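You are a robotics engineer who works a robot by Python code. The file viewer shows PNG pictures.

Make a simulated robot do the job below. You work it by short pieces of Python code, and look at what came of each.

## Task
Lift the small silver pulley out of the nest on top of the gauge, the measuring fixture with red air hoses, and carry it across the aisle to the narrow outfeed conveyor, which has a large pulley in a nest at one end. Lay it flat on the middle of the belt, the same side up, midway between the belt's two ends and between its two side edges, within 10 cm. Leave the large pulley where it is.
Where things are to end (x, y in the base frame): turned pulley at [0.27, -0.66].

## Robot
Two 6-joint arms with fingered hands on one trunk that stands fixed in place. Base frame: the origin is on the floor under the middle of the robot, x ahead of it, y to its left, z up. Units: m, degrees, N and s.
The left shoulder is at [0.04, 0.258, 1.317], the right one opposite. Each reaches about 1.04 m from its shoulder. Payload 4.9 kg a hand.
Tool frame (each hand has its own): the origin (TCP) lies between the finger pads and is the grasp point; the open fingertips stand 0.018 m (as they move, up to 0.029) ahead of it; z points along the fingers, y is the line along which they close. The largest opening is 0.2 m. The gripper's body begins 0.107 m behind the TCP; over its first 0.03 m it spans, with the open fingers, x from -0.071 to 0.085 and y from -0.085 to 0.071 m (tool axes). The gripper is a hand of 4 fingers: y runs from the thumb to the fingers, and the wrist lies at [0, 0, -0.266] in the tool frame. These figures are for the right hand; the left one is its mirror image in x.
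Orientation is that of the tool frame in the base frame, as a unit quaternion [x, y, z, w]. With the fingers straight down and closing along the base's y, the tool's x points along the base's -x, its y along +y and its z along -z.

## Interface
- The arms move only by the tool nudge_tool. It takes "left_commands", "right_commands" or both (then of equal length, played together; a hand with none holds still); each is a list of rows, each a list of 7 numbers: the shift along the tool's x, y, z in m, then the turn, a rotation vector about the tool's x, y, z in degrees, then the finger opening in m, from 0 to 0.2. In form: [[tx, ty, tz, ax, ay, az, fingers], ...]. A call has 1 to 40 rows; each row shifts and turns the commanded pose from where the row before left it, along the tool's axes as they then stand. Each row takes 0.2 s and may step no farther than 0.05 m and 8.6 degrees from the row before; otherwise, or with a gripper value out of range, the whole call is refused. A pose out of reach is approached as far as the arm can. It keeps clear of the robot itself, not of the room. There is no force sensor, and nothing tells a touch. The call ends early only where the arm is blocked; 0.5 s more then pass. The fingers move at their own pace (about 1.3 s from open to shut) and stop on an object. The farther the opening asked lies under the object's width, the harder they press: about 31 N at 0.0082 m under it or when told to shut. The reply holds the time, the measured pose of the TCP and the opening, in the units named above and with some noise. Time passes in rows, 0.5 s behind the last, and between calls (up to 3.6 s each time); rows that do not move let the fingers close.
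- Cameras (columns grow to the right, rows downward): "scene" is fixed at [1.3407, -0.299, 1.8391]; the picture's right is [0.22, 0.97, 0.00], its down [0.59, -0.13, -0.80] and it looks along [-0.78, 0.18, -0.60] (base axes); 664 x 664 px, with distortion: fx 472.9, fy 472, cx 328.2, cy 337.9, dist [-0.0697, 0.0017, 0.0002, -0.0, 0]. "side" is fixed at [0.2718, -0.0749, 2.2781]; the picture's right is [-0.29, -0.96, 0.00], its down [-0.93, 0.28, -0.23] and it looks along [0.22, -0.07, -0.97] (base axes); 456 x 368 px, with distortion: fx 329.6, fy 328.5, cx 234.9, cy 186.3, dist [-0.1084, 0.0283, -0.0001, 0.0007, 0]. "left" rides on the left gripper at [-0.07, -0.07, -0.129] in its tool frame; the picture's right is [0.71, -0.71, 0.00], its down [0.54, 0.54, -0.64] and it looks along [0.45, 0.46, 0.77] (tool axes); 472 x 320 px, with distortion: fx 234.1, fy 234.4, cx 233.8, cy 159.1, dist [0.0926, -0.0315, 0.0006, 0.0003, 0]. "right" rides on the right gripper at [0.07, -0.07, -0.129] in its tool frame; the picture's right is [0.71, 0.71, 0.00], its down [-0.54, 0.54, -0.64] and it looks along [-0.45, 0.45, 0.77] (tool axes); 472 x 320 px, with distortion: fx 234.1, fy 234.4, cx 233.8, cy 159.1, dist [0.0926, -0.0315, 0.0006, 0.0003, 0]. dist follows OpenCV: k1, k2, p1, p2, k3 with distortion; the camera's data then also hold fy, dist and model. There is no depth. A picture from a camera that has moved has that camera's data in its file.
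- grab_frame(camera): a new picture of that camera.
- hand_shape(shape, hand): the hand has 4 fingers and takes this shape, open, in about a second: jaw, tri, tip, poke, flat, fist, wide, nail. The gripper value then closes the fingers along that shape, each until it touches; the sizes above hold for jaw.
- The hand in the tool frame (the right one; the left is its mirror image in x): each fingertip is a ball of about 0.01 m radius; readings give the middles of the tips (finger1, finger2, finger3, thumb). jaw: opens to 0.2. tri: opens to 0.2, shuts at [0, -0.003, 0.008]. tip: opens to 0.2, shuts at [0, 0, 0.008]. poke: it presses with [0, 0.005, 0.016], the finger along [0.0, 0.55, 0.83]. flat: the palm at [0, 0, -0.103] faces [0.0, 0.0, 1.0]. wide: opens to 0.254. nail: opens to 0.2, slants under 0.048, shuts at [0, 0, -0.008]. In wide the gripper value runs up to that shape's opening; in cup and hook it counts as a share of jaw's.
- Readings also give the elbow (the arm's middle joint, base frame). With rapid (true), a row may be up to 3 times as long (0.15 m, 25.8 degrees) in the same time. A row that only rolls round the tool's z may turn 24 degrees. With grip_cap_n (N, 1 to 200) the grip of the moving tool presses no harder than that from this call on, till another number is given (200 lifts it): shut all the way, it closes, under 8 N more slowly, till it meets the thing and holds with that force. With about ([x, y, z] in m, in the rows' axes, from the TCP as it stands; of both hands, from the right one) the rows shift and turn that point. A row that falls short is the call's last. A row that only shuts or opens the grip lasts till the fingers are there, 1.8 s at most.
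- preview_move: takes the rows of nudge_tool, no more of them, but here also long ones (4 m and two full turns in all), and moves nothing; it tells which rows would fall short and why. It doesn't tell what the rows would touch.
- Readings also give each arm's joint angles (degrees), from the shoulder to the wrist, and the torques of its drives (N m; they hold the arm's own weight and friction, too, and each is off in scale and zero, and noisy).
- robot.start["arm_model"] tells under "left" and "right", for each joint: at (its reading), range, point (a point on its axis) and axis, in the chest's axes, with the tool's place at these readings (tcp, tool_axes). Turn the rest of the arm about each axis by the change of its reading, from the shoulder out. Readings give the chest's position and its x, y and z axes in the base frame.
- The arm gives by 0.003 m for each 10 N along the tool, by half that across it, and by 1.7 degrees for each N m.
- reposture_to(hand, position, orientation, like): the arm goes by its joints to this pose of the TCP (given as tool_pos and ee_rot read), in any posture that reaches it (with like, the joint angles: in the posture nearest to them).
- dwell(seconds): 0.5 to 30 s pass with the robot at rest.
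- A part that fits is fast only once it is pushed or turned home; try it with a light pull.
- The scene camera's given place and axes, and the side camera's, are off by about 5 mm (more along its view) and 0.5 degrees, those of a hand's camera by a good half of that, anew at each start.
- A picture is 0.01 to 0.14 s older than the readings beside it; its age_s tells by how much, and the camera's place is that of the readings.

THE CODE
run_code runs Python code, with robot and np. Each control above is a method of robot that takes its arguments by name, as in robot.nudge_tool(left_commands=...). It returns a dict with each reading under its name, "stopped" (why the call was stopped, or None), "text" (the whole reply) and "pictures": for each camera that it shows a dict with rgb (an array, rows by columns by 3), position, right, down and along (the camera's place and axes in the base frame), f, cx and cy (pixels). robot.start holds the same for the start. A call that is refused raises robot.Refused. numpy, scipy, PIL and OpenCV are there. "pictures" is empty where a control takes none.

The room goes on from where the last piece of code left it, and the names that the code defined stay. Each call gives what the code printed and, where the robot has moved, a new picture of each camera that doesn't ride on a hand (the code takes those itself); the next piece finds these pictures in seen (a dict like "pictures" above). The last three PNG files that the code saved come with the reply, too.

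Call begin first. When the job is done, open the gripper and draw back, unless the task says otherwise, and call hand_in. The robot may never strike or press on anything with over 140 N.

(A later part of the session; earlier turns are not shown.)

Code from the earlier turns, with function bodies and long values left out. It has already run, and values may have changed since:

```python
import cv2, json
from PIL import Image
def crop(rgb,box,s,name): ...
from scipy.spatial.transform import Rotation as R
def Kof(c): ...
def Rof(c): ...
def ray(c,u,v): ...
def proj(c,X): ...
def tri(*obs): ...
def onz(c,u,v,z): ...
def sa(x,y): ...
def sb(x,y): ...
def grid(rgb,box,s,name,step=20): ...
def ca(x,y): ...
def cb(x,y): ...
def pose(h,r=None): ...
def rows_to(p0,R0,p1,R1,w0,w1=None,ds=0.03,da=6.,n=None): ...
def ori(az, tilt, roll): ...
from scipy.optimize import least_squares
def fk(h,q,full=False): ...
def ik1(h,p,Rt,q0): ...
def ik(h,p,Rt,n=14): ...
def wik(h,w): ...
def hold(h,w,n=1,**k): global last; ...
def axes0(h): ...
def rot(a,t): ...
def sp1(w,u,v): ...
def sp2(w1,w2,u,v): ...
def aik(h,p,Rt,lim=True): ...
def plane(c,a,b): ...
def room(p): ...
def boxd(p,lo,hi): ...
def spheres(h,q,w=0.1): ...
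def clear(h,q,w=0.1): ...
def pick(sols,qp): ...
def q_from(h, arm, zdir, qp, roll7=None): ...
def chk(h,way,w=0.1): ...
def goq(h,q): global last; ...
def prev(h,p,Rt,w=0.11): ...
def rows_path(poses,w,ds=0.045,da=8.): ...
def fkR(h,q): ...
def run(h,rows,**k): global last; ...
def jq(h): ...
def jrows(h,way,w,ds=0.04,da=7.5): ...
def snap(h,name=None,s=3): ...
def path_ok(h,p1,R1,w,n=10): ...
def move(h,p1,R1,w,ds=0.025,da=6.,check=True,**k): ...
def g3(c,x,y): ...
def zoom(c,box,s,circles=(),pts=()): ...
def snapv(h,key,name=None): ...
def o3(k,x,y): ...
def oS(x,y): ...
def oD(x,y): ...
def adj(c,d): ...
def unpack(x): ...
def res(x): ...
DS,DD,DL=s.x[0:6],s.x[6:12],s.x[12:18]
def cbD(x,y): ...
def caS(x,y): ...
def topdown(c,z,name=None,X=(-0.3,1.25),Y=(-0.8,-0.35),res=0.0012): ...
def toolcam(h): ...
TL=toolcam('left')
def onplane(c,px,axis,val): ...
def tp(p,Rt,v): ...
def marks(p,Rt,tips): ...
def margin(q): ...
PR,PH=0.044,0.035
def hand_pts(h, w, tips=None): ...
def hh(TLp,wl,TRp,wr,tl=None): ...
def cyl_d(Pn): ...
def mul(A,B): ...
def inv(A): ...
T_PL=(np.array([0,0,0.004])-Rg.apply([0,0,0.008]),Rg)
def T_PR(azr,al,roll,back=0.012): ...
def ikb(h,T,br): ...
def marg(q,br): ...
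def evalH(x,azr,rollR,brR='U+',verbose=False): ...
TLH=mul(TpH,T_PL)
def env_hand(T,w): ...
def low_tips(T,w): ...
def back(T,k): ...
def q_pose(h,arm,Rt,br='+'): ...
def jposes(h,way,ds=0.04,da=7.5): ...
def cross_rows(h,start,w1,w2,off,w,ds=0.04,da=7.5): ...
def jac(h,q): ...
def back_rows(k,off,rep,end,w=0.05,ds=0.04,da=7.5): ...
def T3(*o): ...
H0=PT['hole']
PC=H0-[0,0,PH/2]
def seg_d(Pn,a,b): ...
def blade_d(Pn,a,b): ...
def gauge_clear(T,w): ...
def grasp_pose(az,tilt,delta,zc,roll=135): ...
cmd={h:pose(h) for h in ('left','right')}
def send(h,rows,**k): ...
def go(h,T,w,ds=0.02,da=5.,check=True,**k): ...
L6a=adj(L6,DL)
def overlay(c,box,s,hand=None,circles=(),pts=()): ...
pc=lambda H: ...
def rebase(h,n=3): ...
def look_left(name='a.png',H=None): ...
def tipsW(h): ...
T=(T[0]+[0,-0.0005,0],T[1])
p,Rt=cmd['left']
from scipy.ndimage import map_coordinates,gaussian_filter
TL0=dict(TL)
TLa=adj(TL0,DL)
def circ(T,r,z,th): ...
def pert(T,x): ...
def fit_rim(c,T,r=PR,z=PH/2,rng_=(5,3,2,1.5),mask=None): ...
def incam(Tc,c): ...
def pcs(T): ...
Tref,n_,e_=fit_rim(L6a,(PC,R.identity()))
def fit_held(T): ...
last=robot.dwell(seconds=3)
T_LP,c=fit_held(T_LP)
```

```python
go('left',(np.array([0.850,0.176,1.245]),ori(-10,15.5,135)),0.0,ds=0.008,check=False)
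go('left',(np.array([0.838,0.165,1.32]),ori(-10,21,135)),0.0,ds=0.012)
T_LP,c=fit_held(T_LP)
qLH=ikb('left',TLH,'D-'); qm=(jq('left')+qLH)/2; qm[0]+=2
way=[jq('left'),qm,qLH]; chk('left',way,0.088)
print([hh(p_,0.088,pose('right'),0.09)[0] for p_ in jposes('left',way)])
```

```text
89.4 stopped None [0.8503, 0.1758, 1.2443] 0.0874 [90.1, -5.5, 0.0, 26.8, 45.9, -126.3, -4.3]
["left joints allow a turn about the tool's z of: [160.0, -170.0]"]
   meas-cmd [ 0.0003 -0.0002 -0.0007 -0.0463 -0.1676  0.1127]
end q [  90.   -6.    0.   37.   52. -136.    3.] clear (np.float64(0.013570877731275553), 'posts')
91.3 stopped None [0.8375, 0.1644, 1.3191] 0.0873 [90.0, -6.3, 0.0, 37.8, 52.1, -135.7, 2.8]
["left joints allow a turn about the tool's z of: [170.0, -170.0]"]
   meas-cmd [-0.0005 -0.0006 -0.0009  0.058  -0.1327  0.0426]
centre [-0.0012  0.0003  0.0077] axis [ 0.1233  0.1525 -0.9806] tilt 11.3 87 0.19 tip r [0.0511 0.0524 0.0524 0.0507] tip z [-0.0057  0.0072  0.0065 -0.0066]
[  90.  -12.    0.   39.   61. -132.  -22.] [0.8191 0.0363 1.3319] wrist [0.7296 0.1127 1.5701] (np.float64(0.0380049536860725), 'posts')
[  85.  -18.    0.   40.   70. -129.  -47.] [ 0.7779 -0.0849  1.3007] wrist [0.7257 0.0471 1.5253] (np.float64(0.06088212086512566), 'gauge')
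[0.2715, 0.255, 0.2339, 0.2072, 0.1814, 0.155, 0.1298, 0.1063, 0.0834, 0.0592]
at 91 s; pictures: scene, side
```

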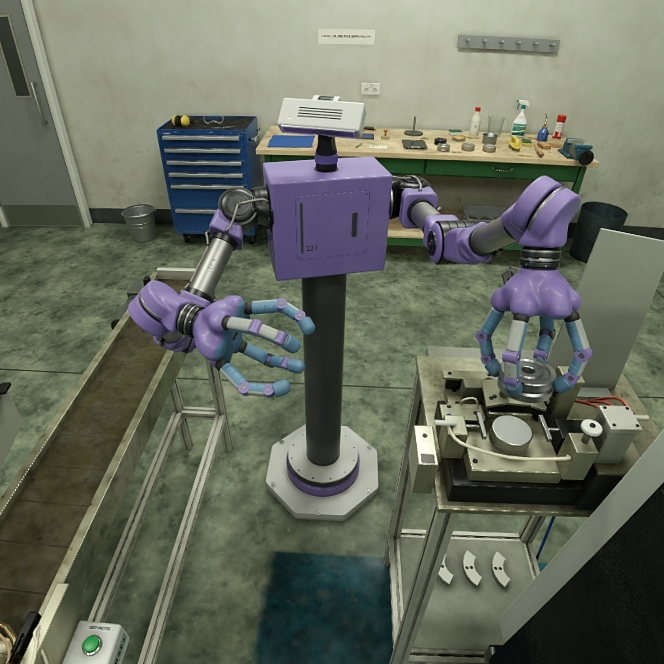

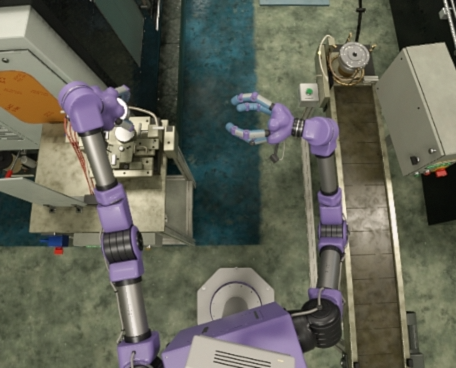

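```python
rebase('left',5)
ps=jposes('left',way,0.018,3.5); ps[-1]=TLH
send('left',rows_path([cmd['left']]+ps,0.0))
T_LP,c=fit_held(T_LP)
Tp=mul(cmd['left'],T_LP); print('pulley',Tp[0],Tp[1].apply([0,0,1]))
Rv=snapv('right','tmp')
Image.fromarray(overlay(Rv,(0,0,472,320),3,'right',pcs(Tp))).save('a.png')
Image.fromarray(zoom(c,(0,0,472,320),3,pcs(T_LP))).save('b.png')
```

```text
95.7 stopped None [0.7783, -0.0862, 1.3004] 0.0875 [85.7, -17.6, 0.0, 39.2, 70.1, -128.6, -47.2]
["left joints allow a turn about the tool's z of: [120.0, -220.0]"]
   meas-cmd [ 0.0004 -0.0012 -0.0002 -0.1565  0.1051 -0.0697]
centre [-0.0043 -0.0012  0.0043] axis [ 0.1628  0.1569 -0.9741] tilt 13.1 65 0.28 tip r [0.0475 0.0547 0.0554 0.0488] tip z [-0.0101  0.0058  0.0068 -0.0095]
pulley [ 0.7759 -0.0845  1.2948] [-0.1436  0.2983  0.9436]
at 96 s; pictures: scene, side, a.png, b.png
```

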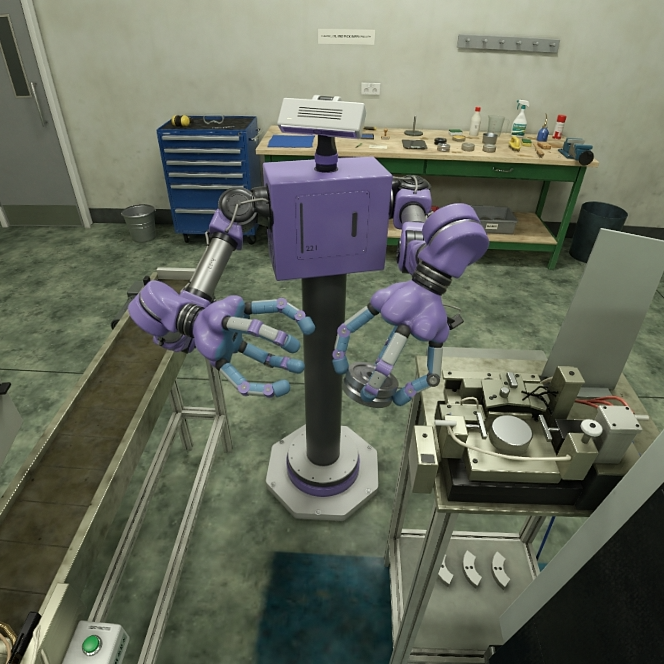

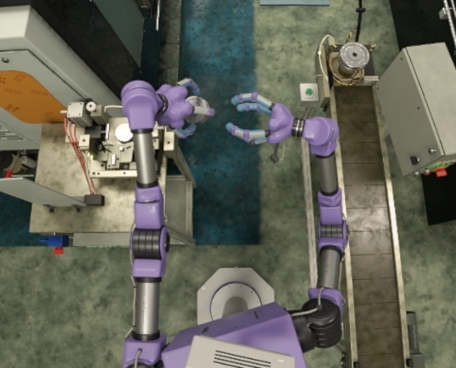

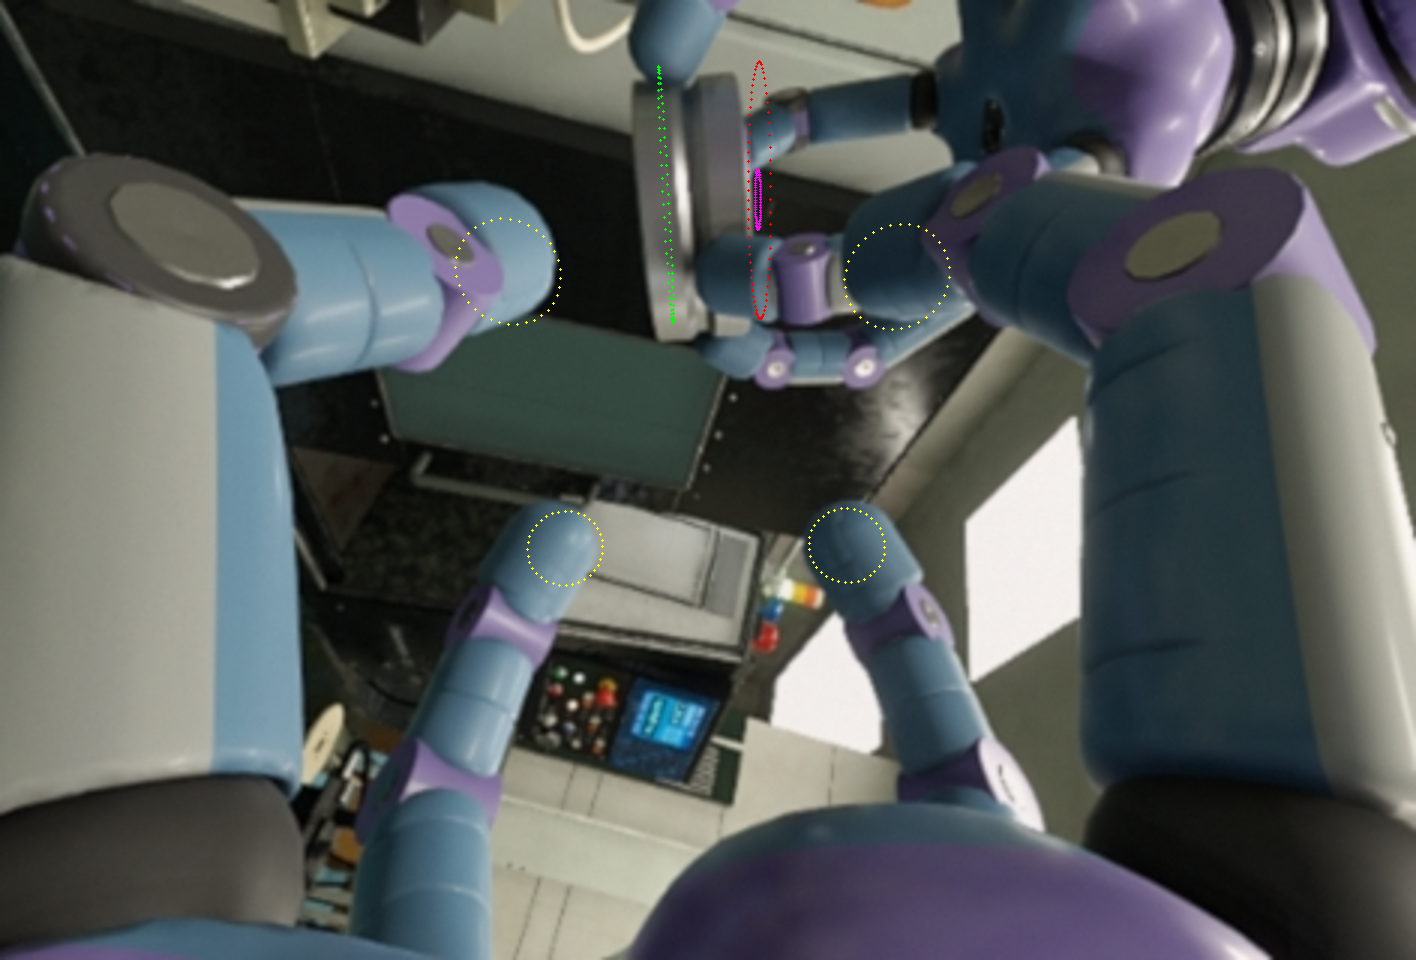

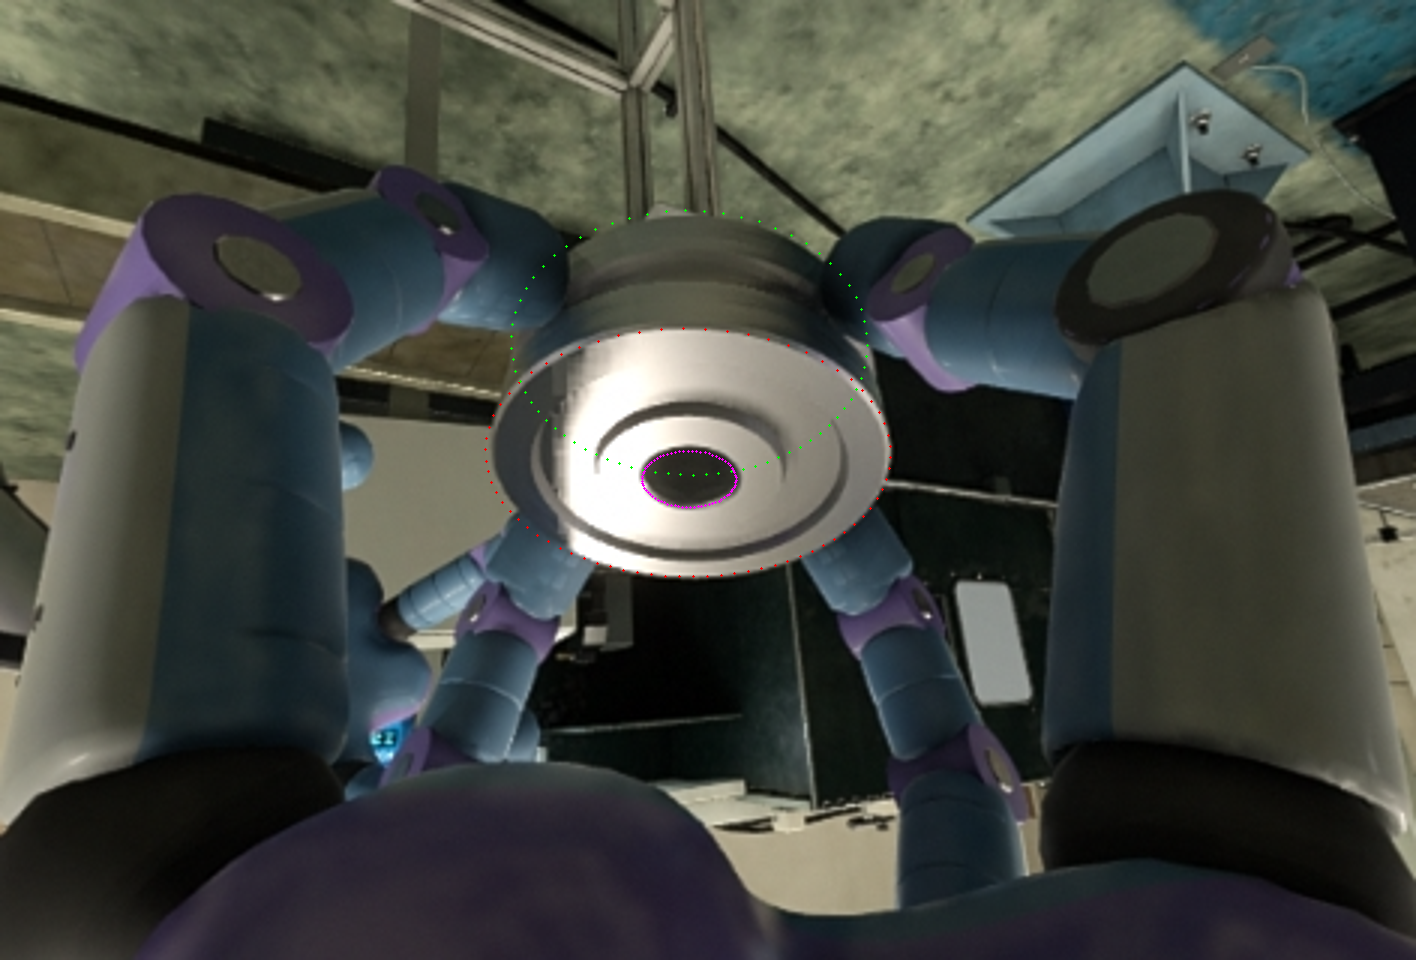

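```python
TR0=toolcam('right'); TR0['position']=np.array([0.07,-0.07,-0.129])
s2=1/np.sqrt(2); al=0.7668; dn=0.6419
TR0['right']=np.array([s2,s2,0]); TR0['down']=np.array([-al*s2,al*s2,-dn]); TR0['along']=np.array([-dn*s2,dn*s2,al])
def fit_abs(c,T,circles,rng_=(3,2,1.5),prior=None):
    g=gaussian_filter(c['rgb'].astype(float).mean(2),0.5); th=np.linspace(0,2*np.pi,90,endpoint=False)
    for W in rng_:
        dat=[]
        for r,z,sg in circles:
            uv=proj(c,circ(T,r,z,th)); tg=np.roll(uv,-1,0)-np.roll(uv,1,0); n=np.c_[tg[:,1],-tg[:,0]]; n/=np.linalg.norm(n,axis=1)[:,None]
            n*=np.sign(((uv-uv.mean(0))*n).sum(1))[:,None]
            ss=np.arange(-W,W+.01,0.1); Pp=uv[:,None]+ss[None,:,None]*n[:,None]
            f=lambda Q:map_coordinates(g,[Q[...,1],Q[...,0]],order=3,mode='nearest')
            G=f(Pp-0.5*n[:,None])-f(Pp+0.5*n[:,None]); G=np.abs(G) if sg==0 else sg*G
            k=G.argmax(1); dat.append((r,z,Pp[np.arange(len(th)),k],n,(G.max(1)>7)&(k>0)&(k<len(ss)-1)))
        s=least_squares(lambda x:np.concatenate([((proj(c,circ(pert(T,x),r,z,th))-E)*n).sum(1)[ok] for r,z,E,n,ok in dat]),np.zeros(5),loss='cauchy',f_scale=0.4,x_scale=[.001]*3+[.02]*2)
        T=pert(T,s.x)
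    return T,len(s.fun),np.median(np.abs(s.fun))
ax_=np.array([0.1233,0.1525,-0.9806]); a0=T_LP[1].apply([0,0,1]); 
T_LP=(np.array([-0.0012,0.0003,0.0077]),R.from_rotvec(np.cross(a0,ax_))*T_LP[1])
Tf,n_,e_=fit_abs(c,T_LP,[(PR,PH/2,0),(0.0113,PH/2,-1)]); print(Tf[0],Tf[1].apply([0,0,1]),n_,e_)
print(last['left_fingertips'],last['right_fingertips'])
rebase('left',1) if False else None
TRm=pose('right'); Tp=mul(cmd['left'],Tf); T_RP=mul(inv(TRm),Tp); print('pulley in right tool',T_RP[0],T_RP[1].apply([0,0,1]))
cr=incam(TR0,Rv)
def tipcirc(c,tips,r=0.01): 
    return [(np.array(t),(np.array(t)-c['position'])/np.linalg.norm(np.array(t)-c['position']),r,(255,255,0)) for t in tips]
Ltips=[ (mul(inv(TRm),cmd['left'])[0]+mul(inv(TRm),cmd['left'])[1].apply(t)) for t in last['left_fingertips']]
Image.fromarray(zoom(cr,(140,0,330,210),6,pcs(T_RP)+tipcirc(cr,last['right_fingertips'])+tipcirc(cr,Ltips))).save('a.png')
Image.fromarray(zoom(c,(130,40,350,220),5,pcs(Tf)+tipcirc(c,last['left_fingertips']))).save('b.png')
```

```text
[-0.0022 -0.0001  0.007 ] [ 0.1464  0.1467 -0.9783] 163 0.27685559678191024
[[-0.0528, -0.0005, 0.0067], [0.0002, 0.0535, 0.0079], [0.0515, -0.0011, 0.0066], [0.0, -0.0507, 0.0068]] [[0.0539, 0.0, 0.0082], [0.0002, 0.0539, 0.008], [-0.0542, 0.0004, 0.0078], [-0.0001, -0.0555, 0.0085]]
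pulley in right tool [ 0.0025 -0.0009  0.1484] [0.7378 0.6735 0.0457]
at 96 s; pictures: a.png, b.png
```

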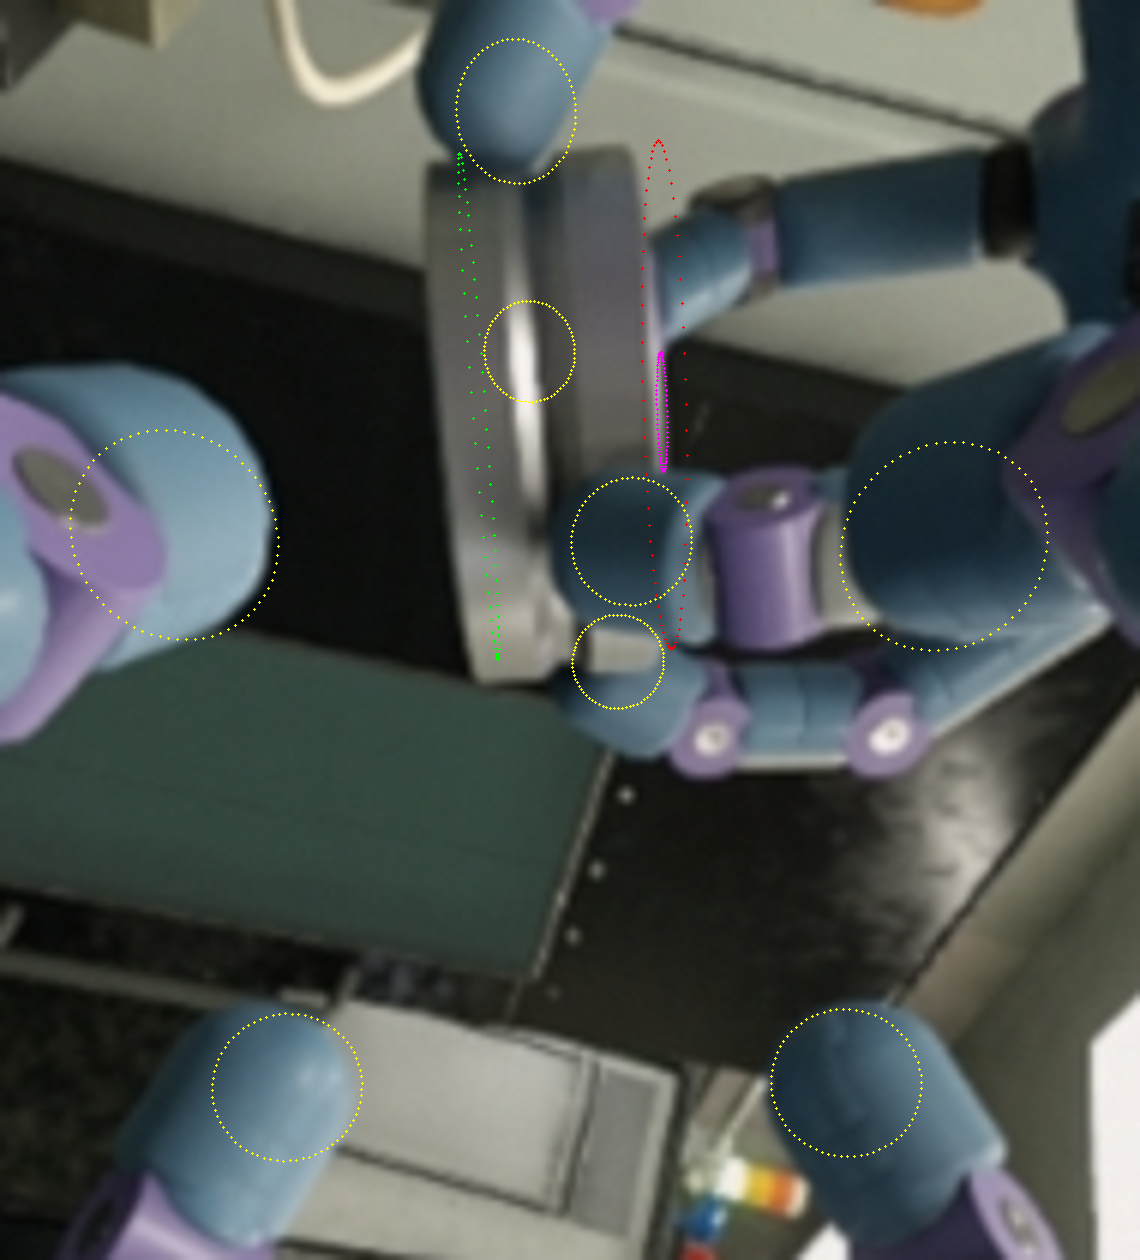

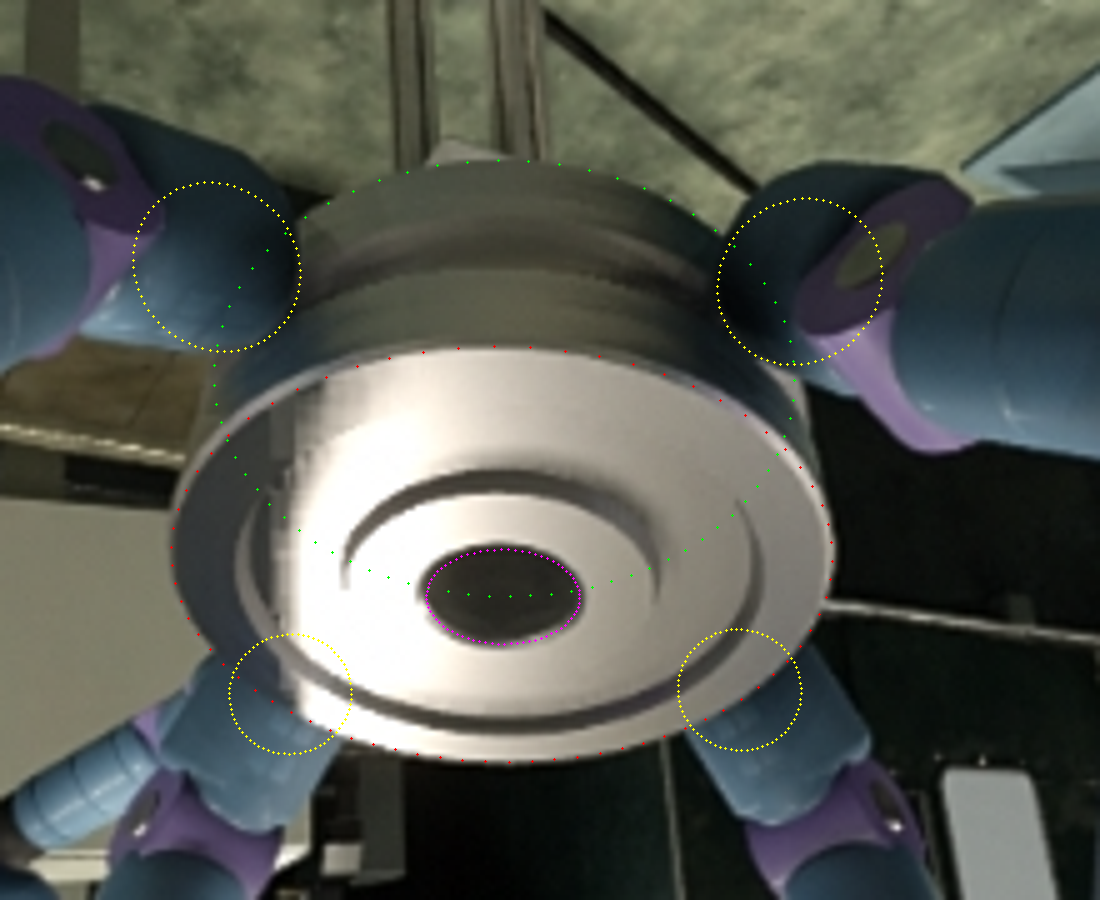

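```python
TRa=dict(TR0); TRa['cx']=TR0['cx']-1.4; TRa['cy']=TR0['cy']-0.8
def hull_d(c,T,pts,r=0.0442,hz=0.0178):
    th=np.linspace(0,2*np.pi,120,endpoint=False); uv=proj(c,np.vstack([circ(T,r,hz,th),circ(T,r,-hz,th)]))
    hl=cv2.convexHull(uv.astype(np.float32))[:,0].astype(float)
    ii=cv2.convexHull(uv.astype(np.float32),returnPoints=False)[:,0]; A=uv[ii]; B=np.roll(A,-1,0); e=B-A; n=np.c_[e[:,1],-e[:,0]]; n/=np.linalg.norm(n,axis=1)[:,None]+1e-12
    n*=np.sign(((A-A.mean(0))*n).sum(1))[:,None]
    return np.array([((p-A)*n).sum(1).max() for p in pts])
def fit_sil(c,T,pts,sp=0.003,sr=0.03):
    s=least_squares(lambda x:np.r_[hull_d(c,pert(T,x),pts)/0.5,x[:3]/sp,x[3:]/sr],np.zeros(5),diff_step=None,x_scale=[.001]*3+[.02]*2)
    return pert(T,s.x),np.round(s.fun[:len(pts)]*0.5,1)
pts=np.array([(426,200),(425,270),(440,440),(455,560),(472,670),(634,160),(645,230),(660,300),(666,400),(470,162),(600,147),(510,682),(620,670)])/6+[139.5,-0.5]
T_RP,e=fit_sil(TRa,T_RP,pts); print(T_RP[0],T_RP[1].apply([0,0,1]),e)
# left fingers in the pulley frame
T_PLm=inv(Tf); lt=T_PLm[0]+T_PLm[1].apply(np.array(last['left_fingertips'])); print(np.degrees(np.arctan2(lt[:,1],lt[:,0])),lt[:,2])
best=[]
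for azr in (129,132,135,138,141):
  for lat in (-0.002,0,0.002):
    T=T_PR(azr,90,135); T=(T[0]+lat*np.array([-np.sin(np.radians(azr)),np.cos(np.radians(azr)),0]),T[1])
    app=min(hh(T_PLm,0.085,back(T,k),0.084) for k in np.linspace(0,0.1,11)); print(azr,lat,app,hh(T_PLm,0.085,T,0.058),hh(T_PLm,0.112,T,0.058))
```

```text
[-0.0002 -0.0026  0.14  ] [0.7518 0.6569 0.0568] [-0.7  0.2  0.4  0.2  0.1 -0.4 -0.6  0.6  0.5  0.   0.6  0.5  0.2]
[-134.9046  -42.8691   46.8045  131.8819] [-0.0072  0.0073  0.0081 -0.0069]
129 -0.002 (0.0114, 'tip0', 'tip3') (0.0101, 'tip0', 'tip3') (0.0193, 'tip0', 'tip3')
129 0 (0.0098, 'f1', 'tip1') (0.0086, 'tip0', 'tip3') (0.0177, 'tip0', 'tip3')
129 0.002 (0.0078, 'f1', 'tip1') (0.0071, 'tip0', 'tip3') (0.016, 'tip0', 'tip3')
132 -0.002 (0.01, 'f2', 'tip1') (0.0109, 'tip0', 'tip3') (0.0204, 'tip0', 'tip3')
132 0 (0.0113, 'tip0', 'tip3') (0.0094, 'tip0', 'tip3') (0.0188, 'tip0', 'tip3')
132 0.002 (0.0106, 'tip0', 'tip3') (0.008, 'tip0', 'tip3') (0.0172, 'tip0', 'tip3')
135 -0.002 (0.0084, 'f2', 'tip1') (0.0117, 'tip0', 'tip3') (0.0183, 'f1', 'f0')
135 0 (0.01, 'f2', 'tip1') (0.0103, 'tip0', 'tip3') (0.0199, 'tip0', 'tip3')
135 0.002 (0.0114, 'tip0', 'tip3') (0.0089, 'tip0', 'tip3') (0.0181, 'tip0', 'tip3')
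138 -0.002 (0.006, 'f1', 'tip0') (0.0113, 'f2', 'tip1') (0.0147, 'f1', 'f0')
138 0 (0.008, 'f1', 'tip0') (0.0113, 'tip0', 'tip3') (0.0166, 'f1', 'f0')
138 0.002 (0.01, 'f1', 'tip0') (0.01, 'tip0', 'tip3') (0.0185, 'f1', 'f0')
141 -0.002 (0.0027, 'f1', 'tip0') (0.0101, 'f2', 'tip1') (0.0111, 'f1', 'f0')
141 0 (0.0046, 'f1', 'tip0') (0.0118, 'f2', 'tip1') (0.013, 'f1', 'f0')
141 0.002 (0.0066, 'f1', 'tip0') (0.0111, 'tip0', 'tip3') (0.0149, 'f1', 'f0')
at 96 s; pictures: none, as the robot has not moved
```

```python
T_RP=(np.array([0.0006,-0.0022,0.146]),T_RP[1])
TG_PR=T_PR(134,90,135)
TRgoal=mul(mul(cmd['right'],T_RP),TG_PR); print(TRgoal[0],TRgoal[1].apply([0,0,1]),np.degrees((cmd['right'][1].inv()*TRgoal[1]).as_rotvec()))
print(ikb('right',TRgoal,'D+'))
Pw=mul(cmd['right'],T_RP)   # pulley in the frame of the right arm's commands
go('right',back(TRgoal,0.11),0.084,ds=0.01,da=2)
go('right',back(TRgoal,0.065),0.084,ds=0.01)
def look_ho(name='a.png'):
    T=mul(inv(cmd['right']),Pw); cr=incam(TRa,robot.grab_frame(camera='right')['pictures']['right'])
    TLr=mul(T,T_PLm); Lt=TLr[0]+TLr[1].apply(np.array(last['left_fingertips']))
    Image.fromarray(zoom(cr,(110,0,360,240),5,pcs(T)+tipcirc(cr,last['right_fingertips'])+tipcirc(cr,Lt))).save(name)
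    print('model',T[0],'by readings',mul(mul(inv(pose('right')),pose('left')),Tf)[0])
    s=adj(robot.grab_frame(camera='scene')['pictures']['scene'],DS); d=adj(robot.grab_frame(camera='side')['pictures']['side'],DD)
    u=proj(s,Pw[0])[0].astype(int); v=proj(d,Pw[0])[0].astype(int)
    cl=robot.grab_frame(camera='left')['pictures']['left']
    top=np.hstack([zoom(s,(u[0]-85,u[1]-80,u[0]+55,u[1]+60),5),zoom(d,(v[0]-45,v[1]-50,v[0]+55,v[1]+50),7)])
    Image.fromarray(np.vstack([top,cv2.resize(cl['rgb'],(1400,949),interpolation=cv2.INTER_CUBIC)[100:800]])).save('b.png')
    return cr,T
cr,T=look_ho()
```

```text
[ 0.7662 -0.1061  1.2955] [ 0.5323  0.8224 -0.2007] [ 1.5625 -2.9937 -3.8792]
[  45.7374    9.5355    0.       90.5475 -140.3405   91.9959  142.572 ]
end q [  41.   27.    0.   99. -123.   90.  148.] clear (np.float64(0.12095164669382379), 'conv')
96.7 stopped None [0.7074, -0.1972, 1.3181] 0.0829 [41.3, 27.3, 0.0, 98.8, -122.9, 89.6, 148.2]
["right joints allow a turn about the tool's z of: [20.0, -320.0]"]
   meas-cmd [-0.0003 -0.0006  0.0006  0.1464 -0.0273 -0.106 ]
end q [  43.   19.    0.   96. -131.   92.  146.] clear (np.float64(0.13229203031151449), 'conv')
98.1 stopped None [0.7313, -0.1605, 1.3103] 0.083 [43.3, 19.3, 0.0, 95.9, -131.1, 91.7, 145.9]
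["right joints allow a turn about the tool's z of: [20.0, -310.0]"]
   meas-cmd [-0.0003 -0.0009  0.0018  0.1139 -0.0184  0.0874]
model [0.    0.    0.085] by readings [0.0002 0.0009 0.0871]
at 98 s; pictures: scene, side, a.png, b.png
```

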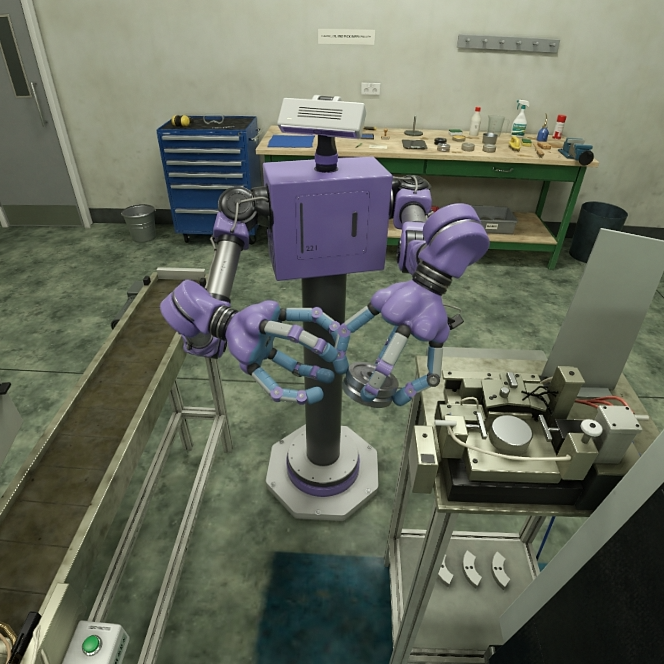

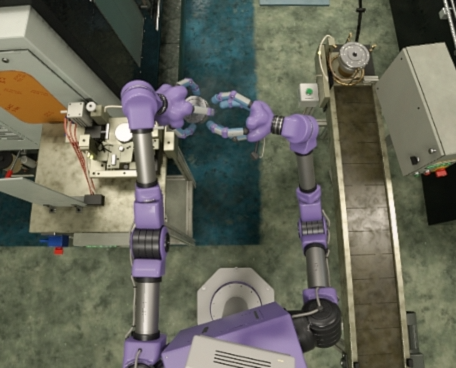

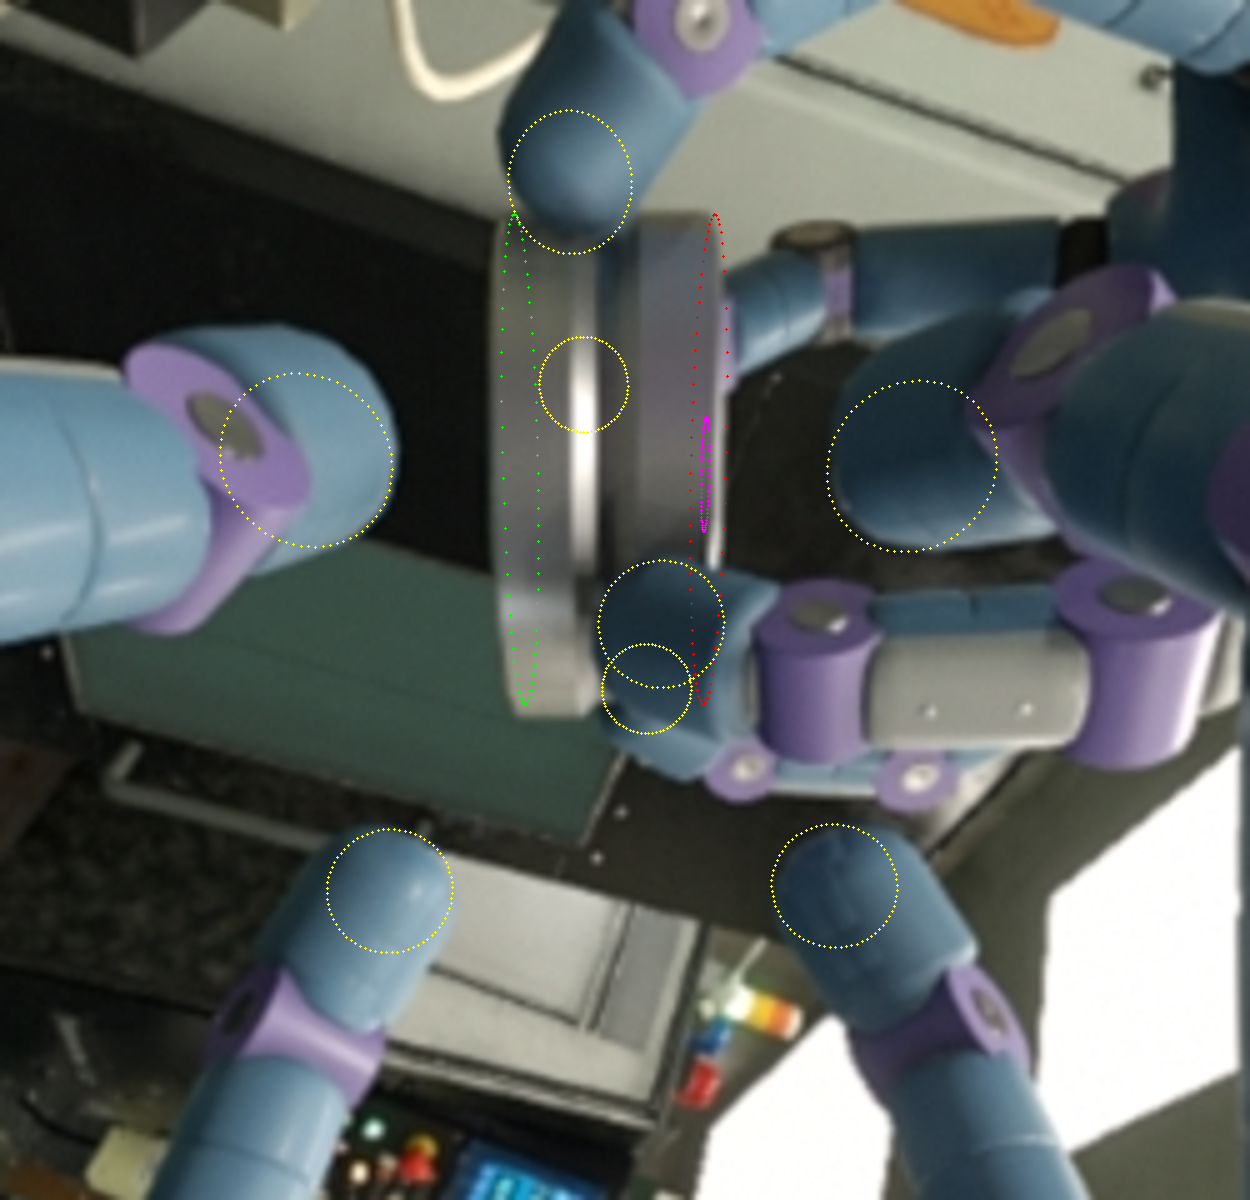

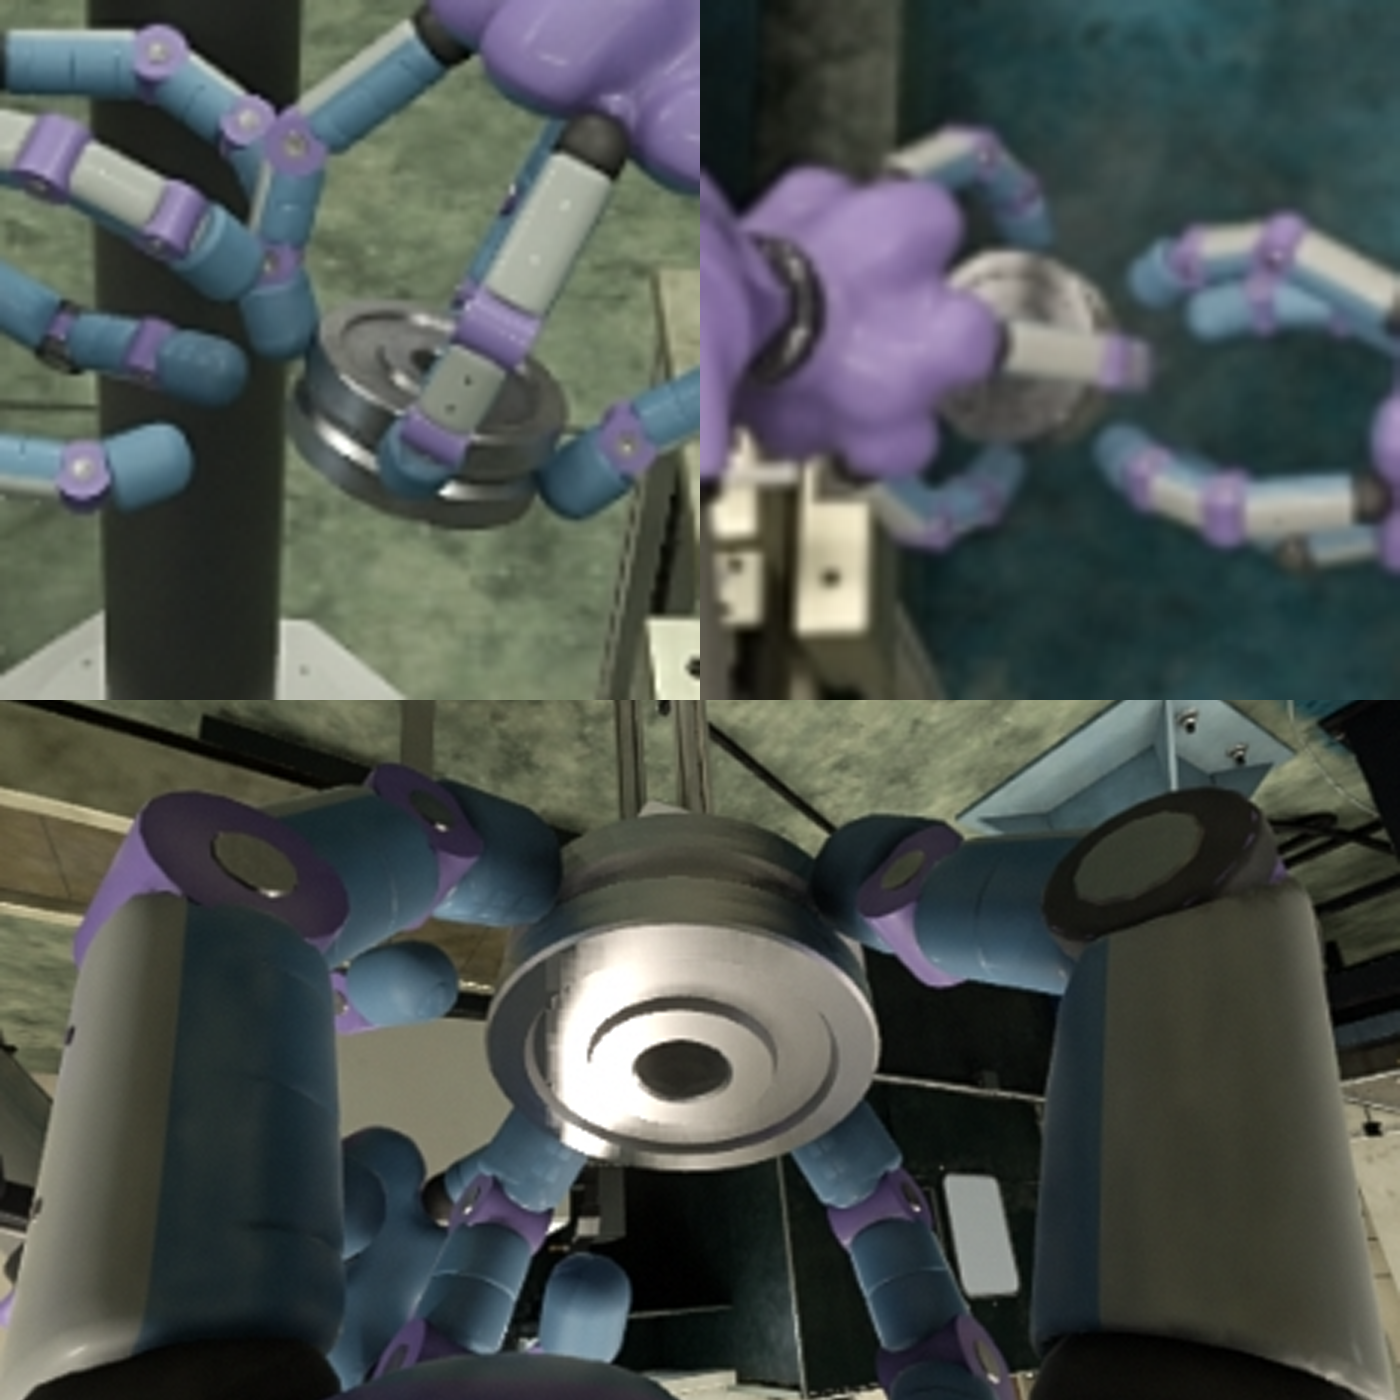

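```python
Pw=(Pw[0]-0.0008*Pw[1].apply([0,0,1]),Pw[1]); TRgoal=mul(Pw,TG_PR)
tqL=np.array(last['left_joint torques'])
go('right',back(TRgoal,0.03),0.084,ds=0.007)
print(np.array(last['left_joint torques'])-tqL,last['right_fingertips'])
go('right',back(TRgoal,-0.001),0.084,ds=0.006)
print(np.array(last['left_joint torques'])-tqL,last['right_fingertips'])
cr,T=look_ho()
```

```text
end q [  44.   14.    0.   93. -137.   92.  144.] clear (np.float64(0.1284878276636994), 'gauge')
99.8 stopped None [0.7494, -0.1324, 1.3001] 0.083 [44.3, 14.0, 0.0, 93.4, -136.2, 92.1, 144.1]
["right joints allow a turn about the tool's z of: [20.0, -310.0]"]
   meas-cmd [-0.001  -0.0013 -0.0006 -0.0031  0.0207 -0.0662]
[ 0.34  0.26 -0.02 -0.02 -0.08  0.07 -0.02] [[0.0513, 0.0001, 0.0083], [0.0002, 0.0504, 0.0084], [-0.0515, -0.0002, 0.008], [0.0001, -0.0528, 0.0073]]
end q [  46.    9.    0.   90. -140.   92.  142.] clear (np.float64(0.09886054210460905), 'gauge')
101.4 stopped None [0.7658, -0.1065, 1.2934] 0.083 [45.5, 9.6, 0.0, 90.6, -140.1, 91.8, 142.4]
["right joints allow a turn about the tool's z of: [30.0, -310.0]"]
   meas-cmd [-0.0011 -0.0009 -0.0011 -0.0031  0.0207 -0.0662]
[ 0.37  0.06  0.1  -0.11 -0.02  0.07  0.  ] [[0.0513, 0.0001, 0.0083], [0.0002, 0.0504, 0.0084], [-0.0515, -0.0002, 0.008], [0.0001, -0.0528, 0.0073]]
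model [ 0.    -0.     0.019] by readings [0.0018 0.0045 0.021 ]
at 101 s; pictures: scene, side, a.png, b.png
```

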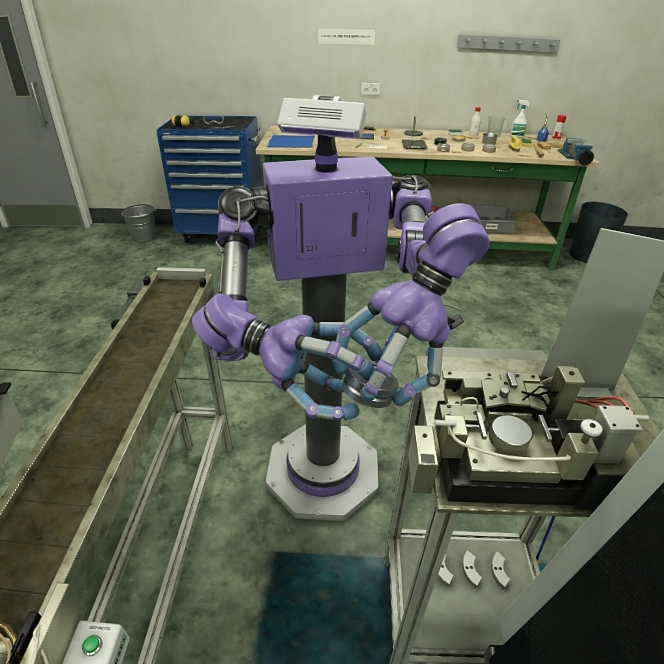

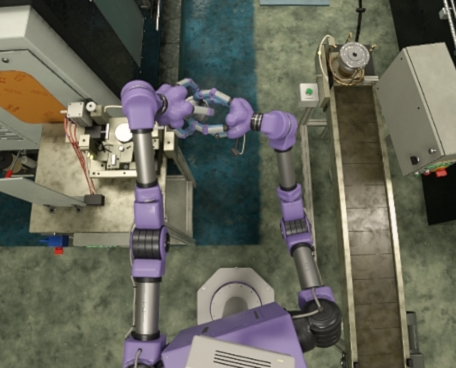

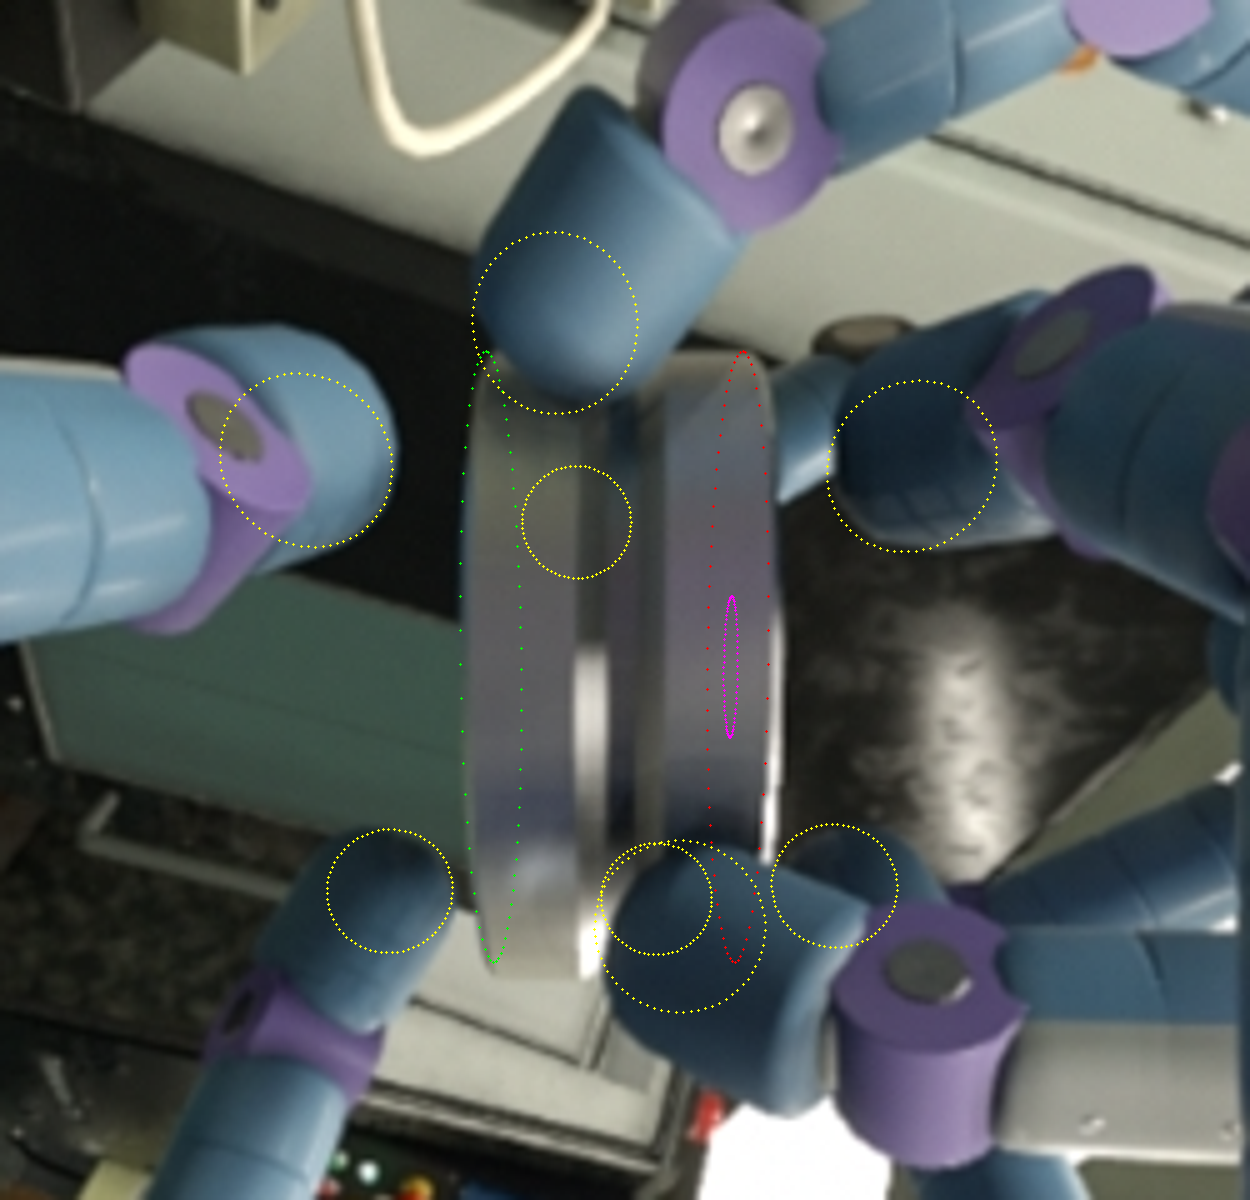

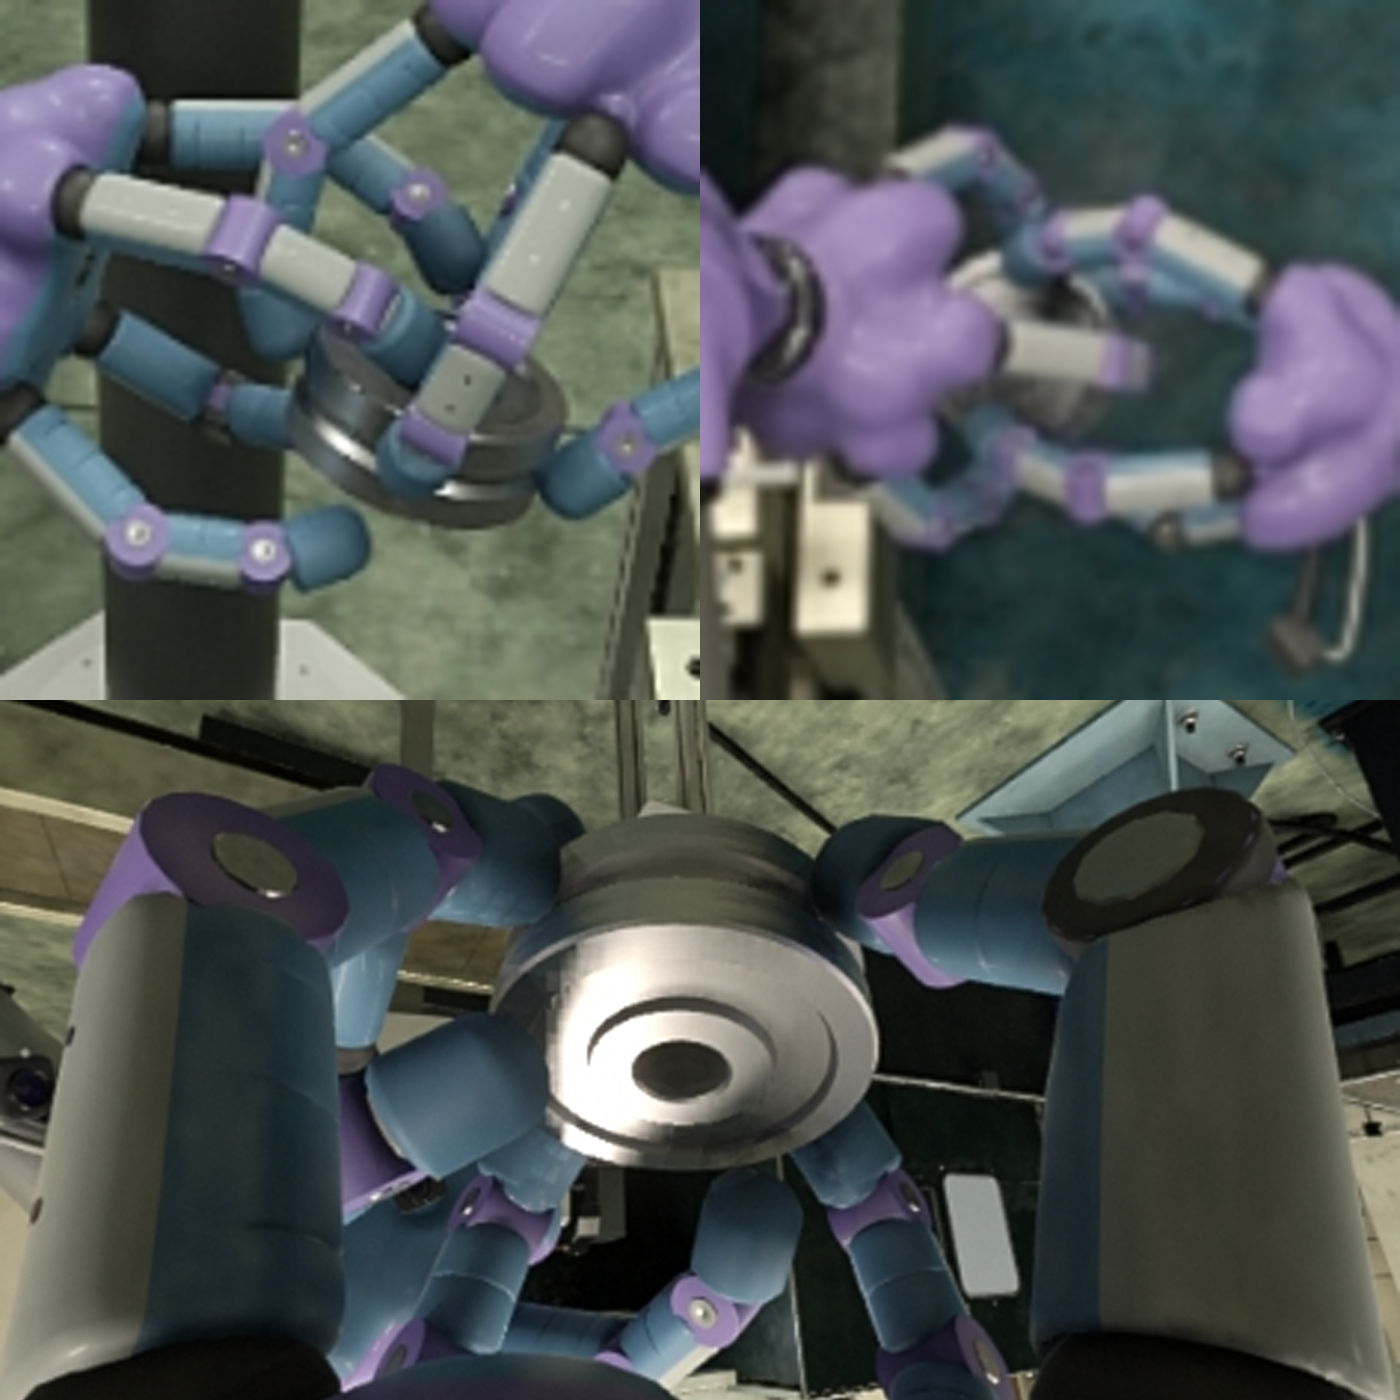

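```python
def rtips():
    t=np.array(last['right_fingertips']); return np.c_[(t[:,0]+t[:,1])*s2,(t[:,0]-t[:,1])*s2,t[:,2]]   # normal, lateral, along
hold('right',0.0,1,grip_cap_n=15); hold('right',0.0,3)
print(last['right_width'],rtips(),last['left_width'])
hold('right',0.0,5,grip_cap_n=200)
print(last['right_width'],rtips(),last['left_width'],last['left_fingertips'])
print(np.array(last['left_joint torques'])-tqL)
cr,T=look_ho()
```

```text
0.0523 [[ 0.0252  0.0211  0.0074]
 [ 0.026  -0.0192  0.0068]
 [-0.0245 -0.0197  0.0059]
 [-0.0249  0.0232  0.0065]] 0.0864
0.0528 [[ 0.025   0.0197  0.0061]
 [ 0.0257 -0.0201  0.0057]
 [-0.0233 -0.0197  0.0057]
 [-0.0223  0.024   0.0054]] 0.0864 [[-0.0536, -0.0001, 0.0071], [0.0, 0.0541, 0.0079], [0.0505, -0.0018, 0.0073], [0.0, -0.0507, 0.0068]]
[-0.17  1.44 -0.34 -0.28 -0.35 -0.27  0.02]
model [ 0.    -0.     0.019] by readings [0.0015 0.0043 0.0203]
at 106 s; pictures: scene, side, a.png, b.png
```

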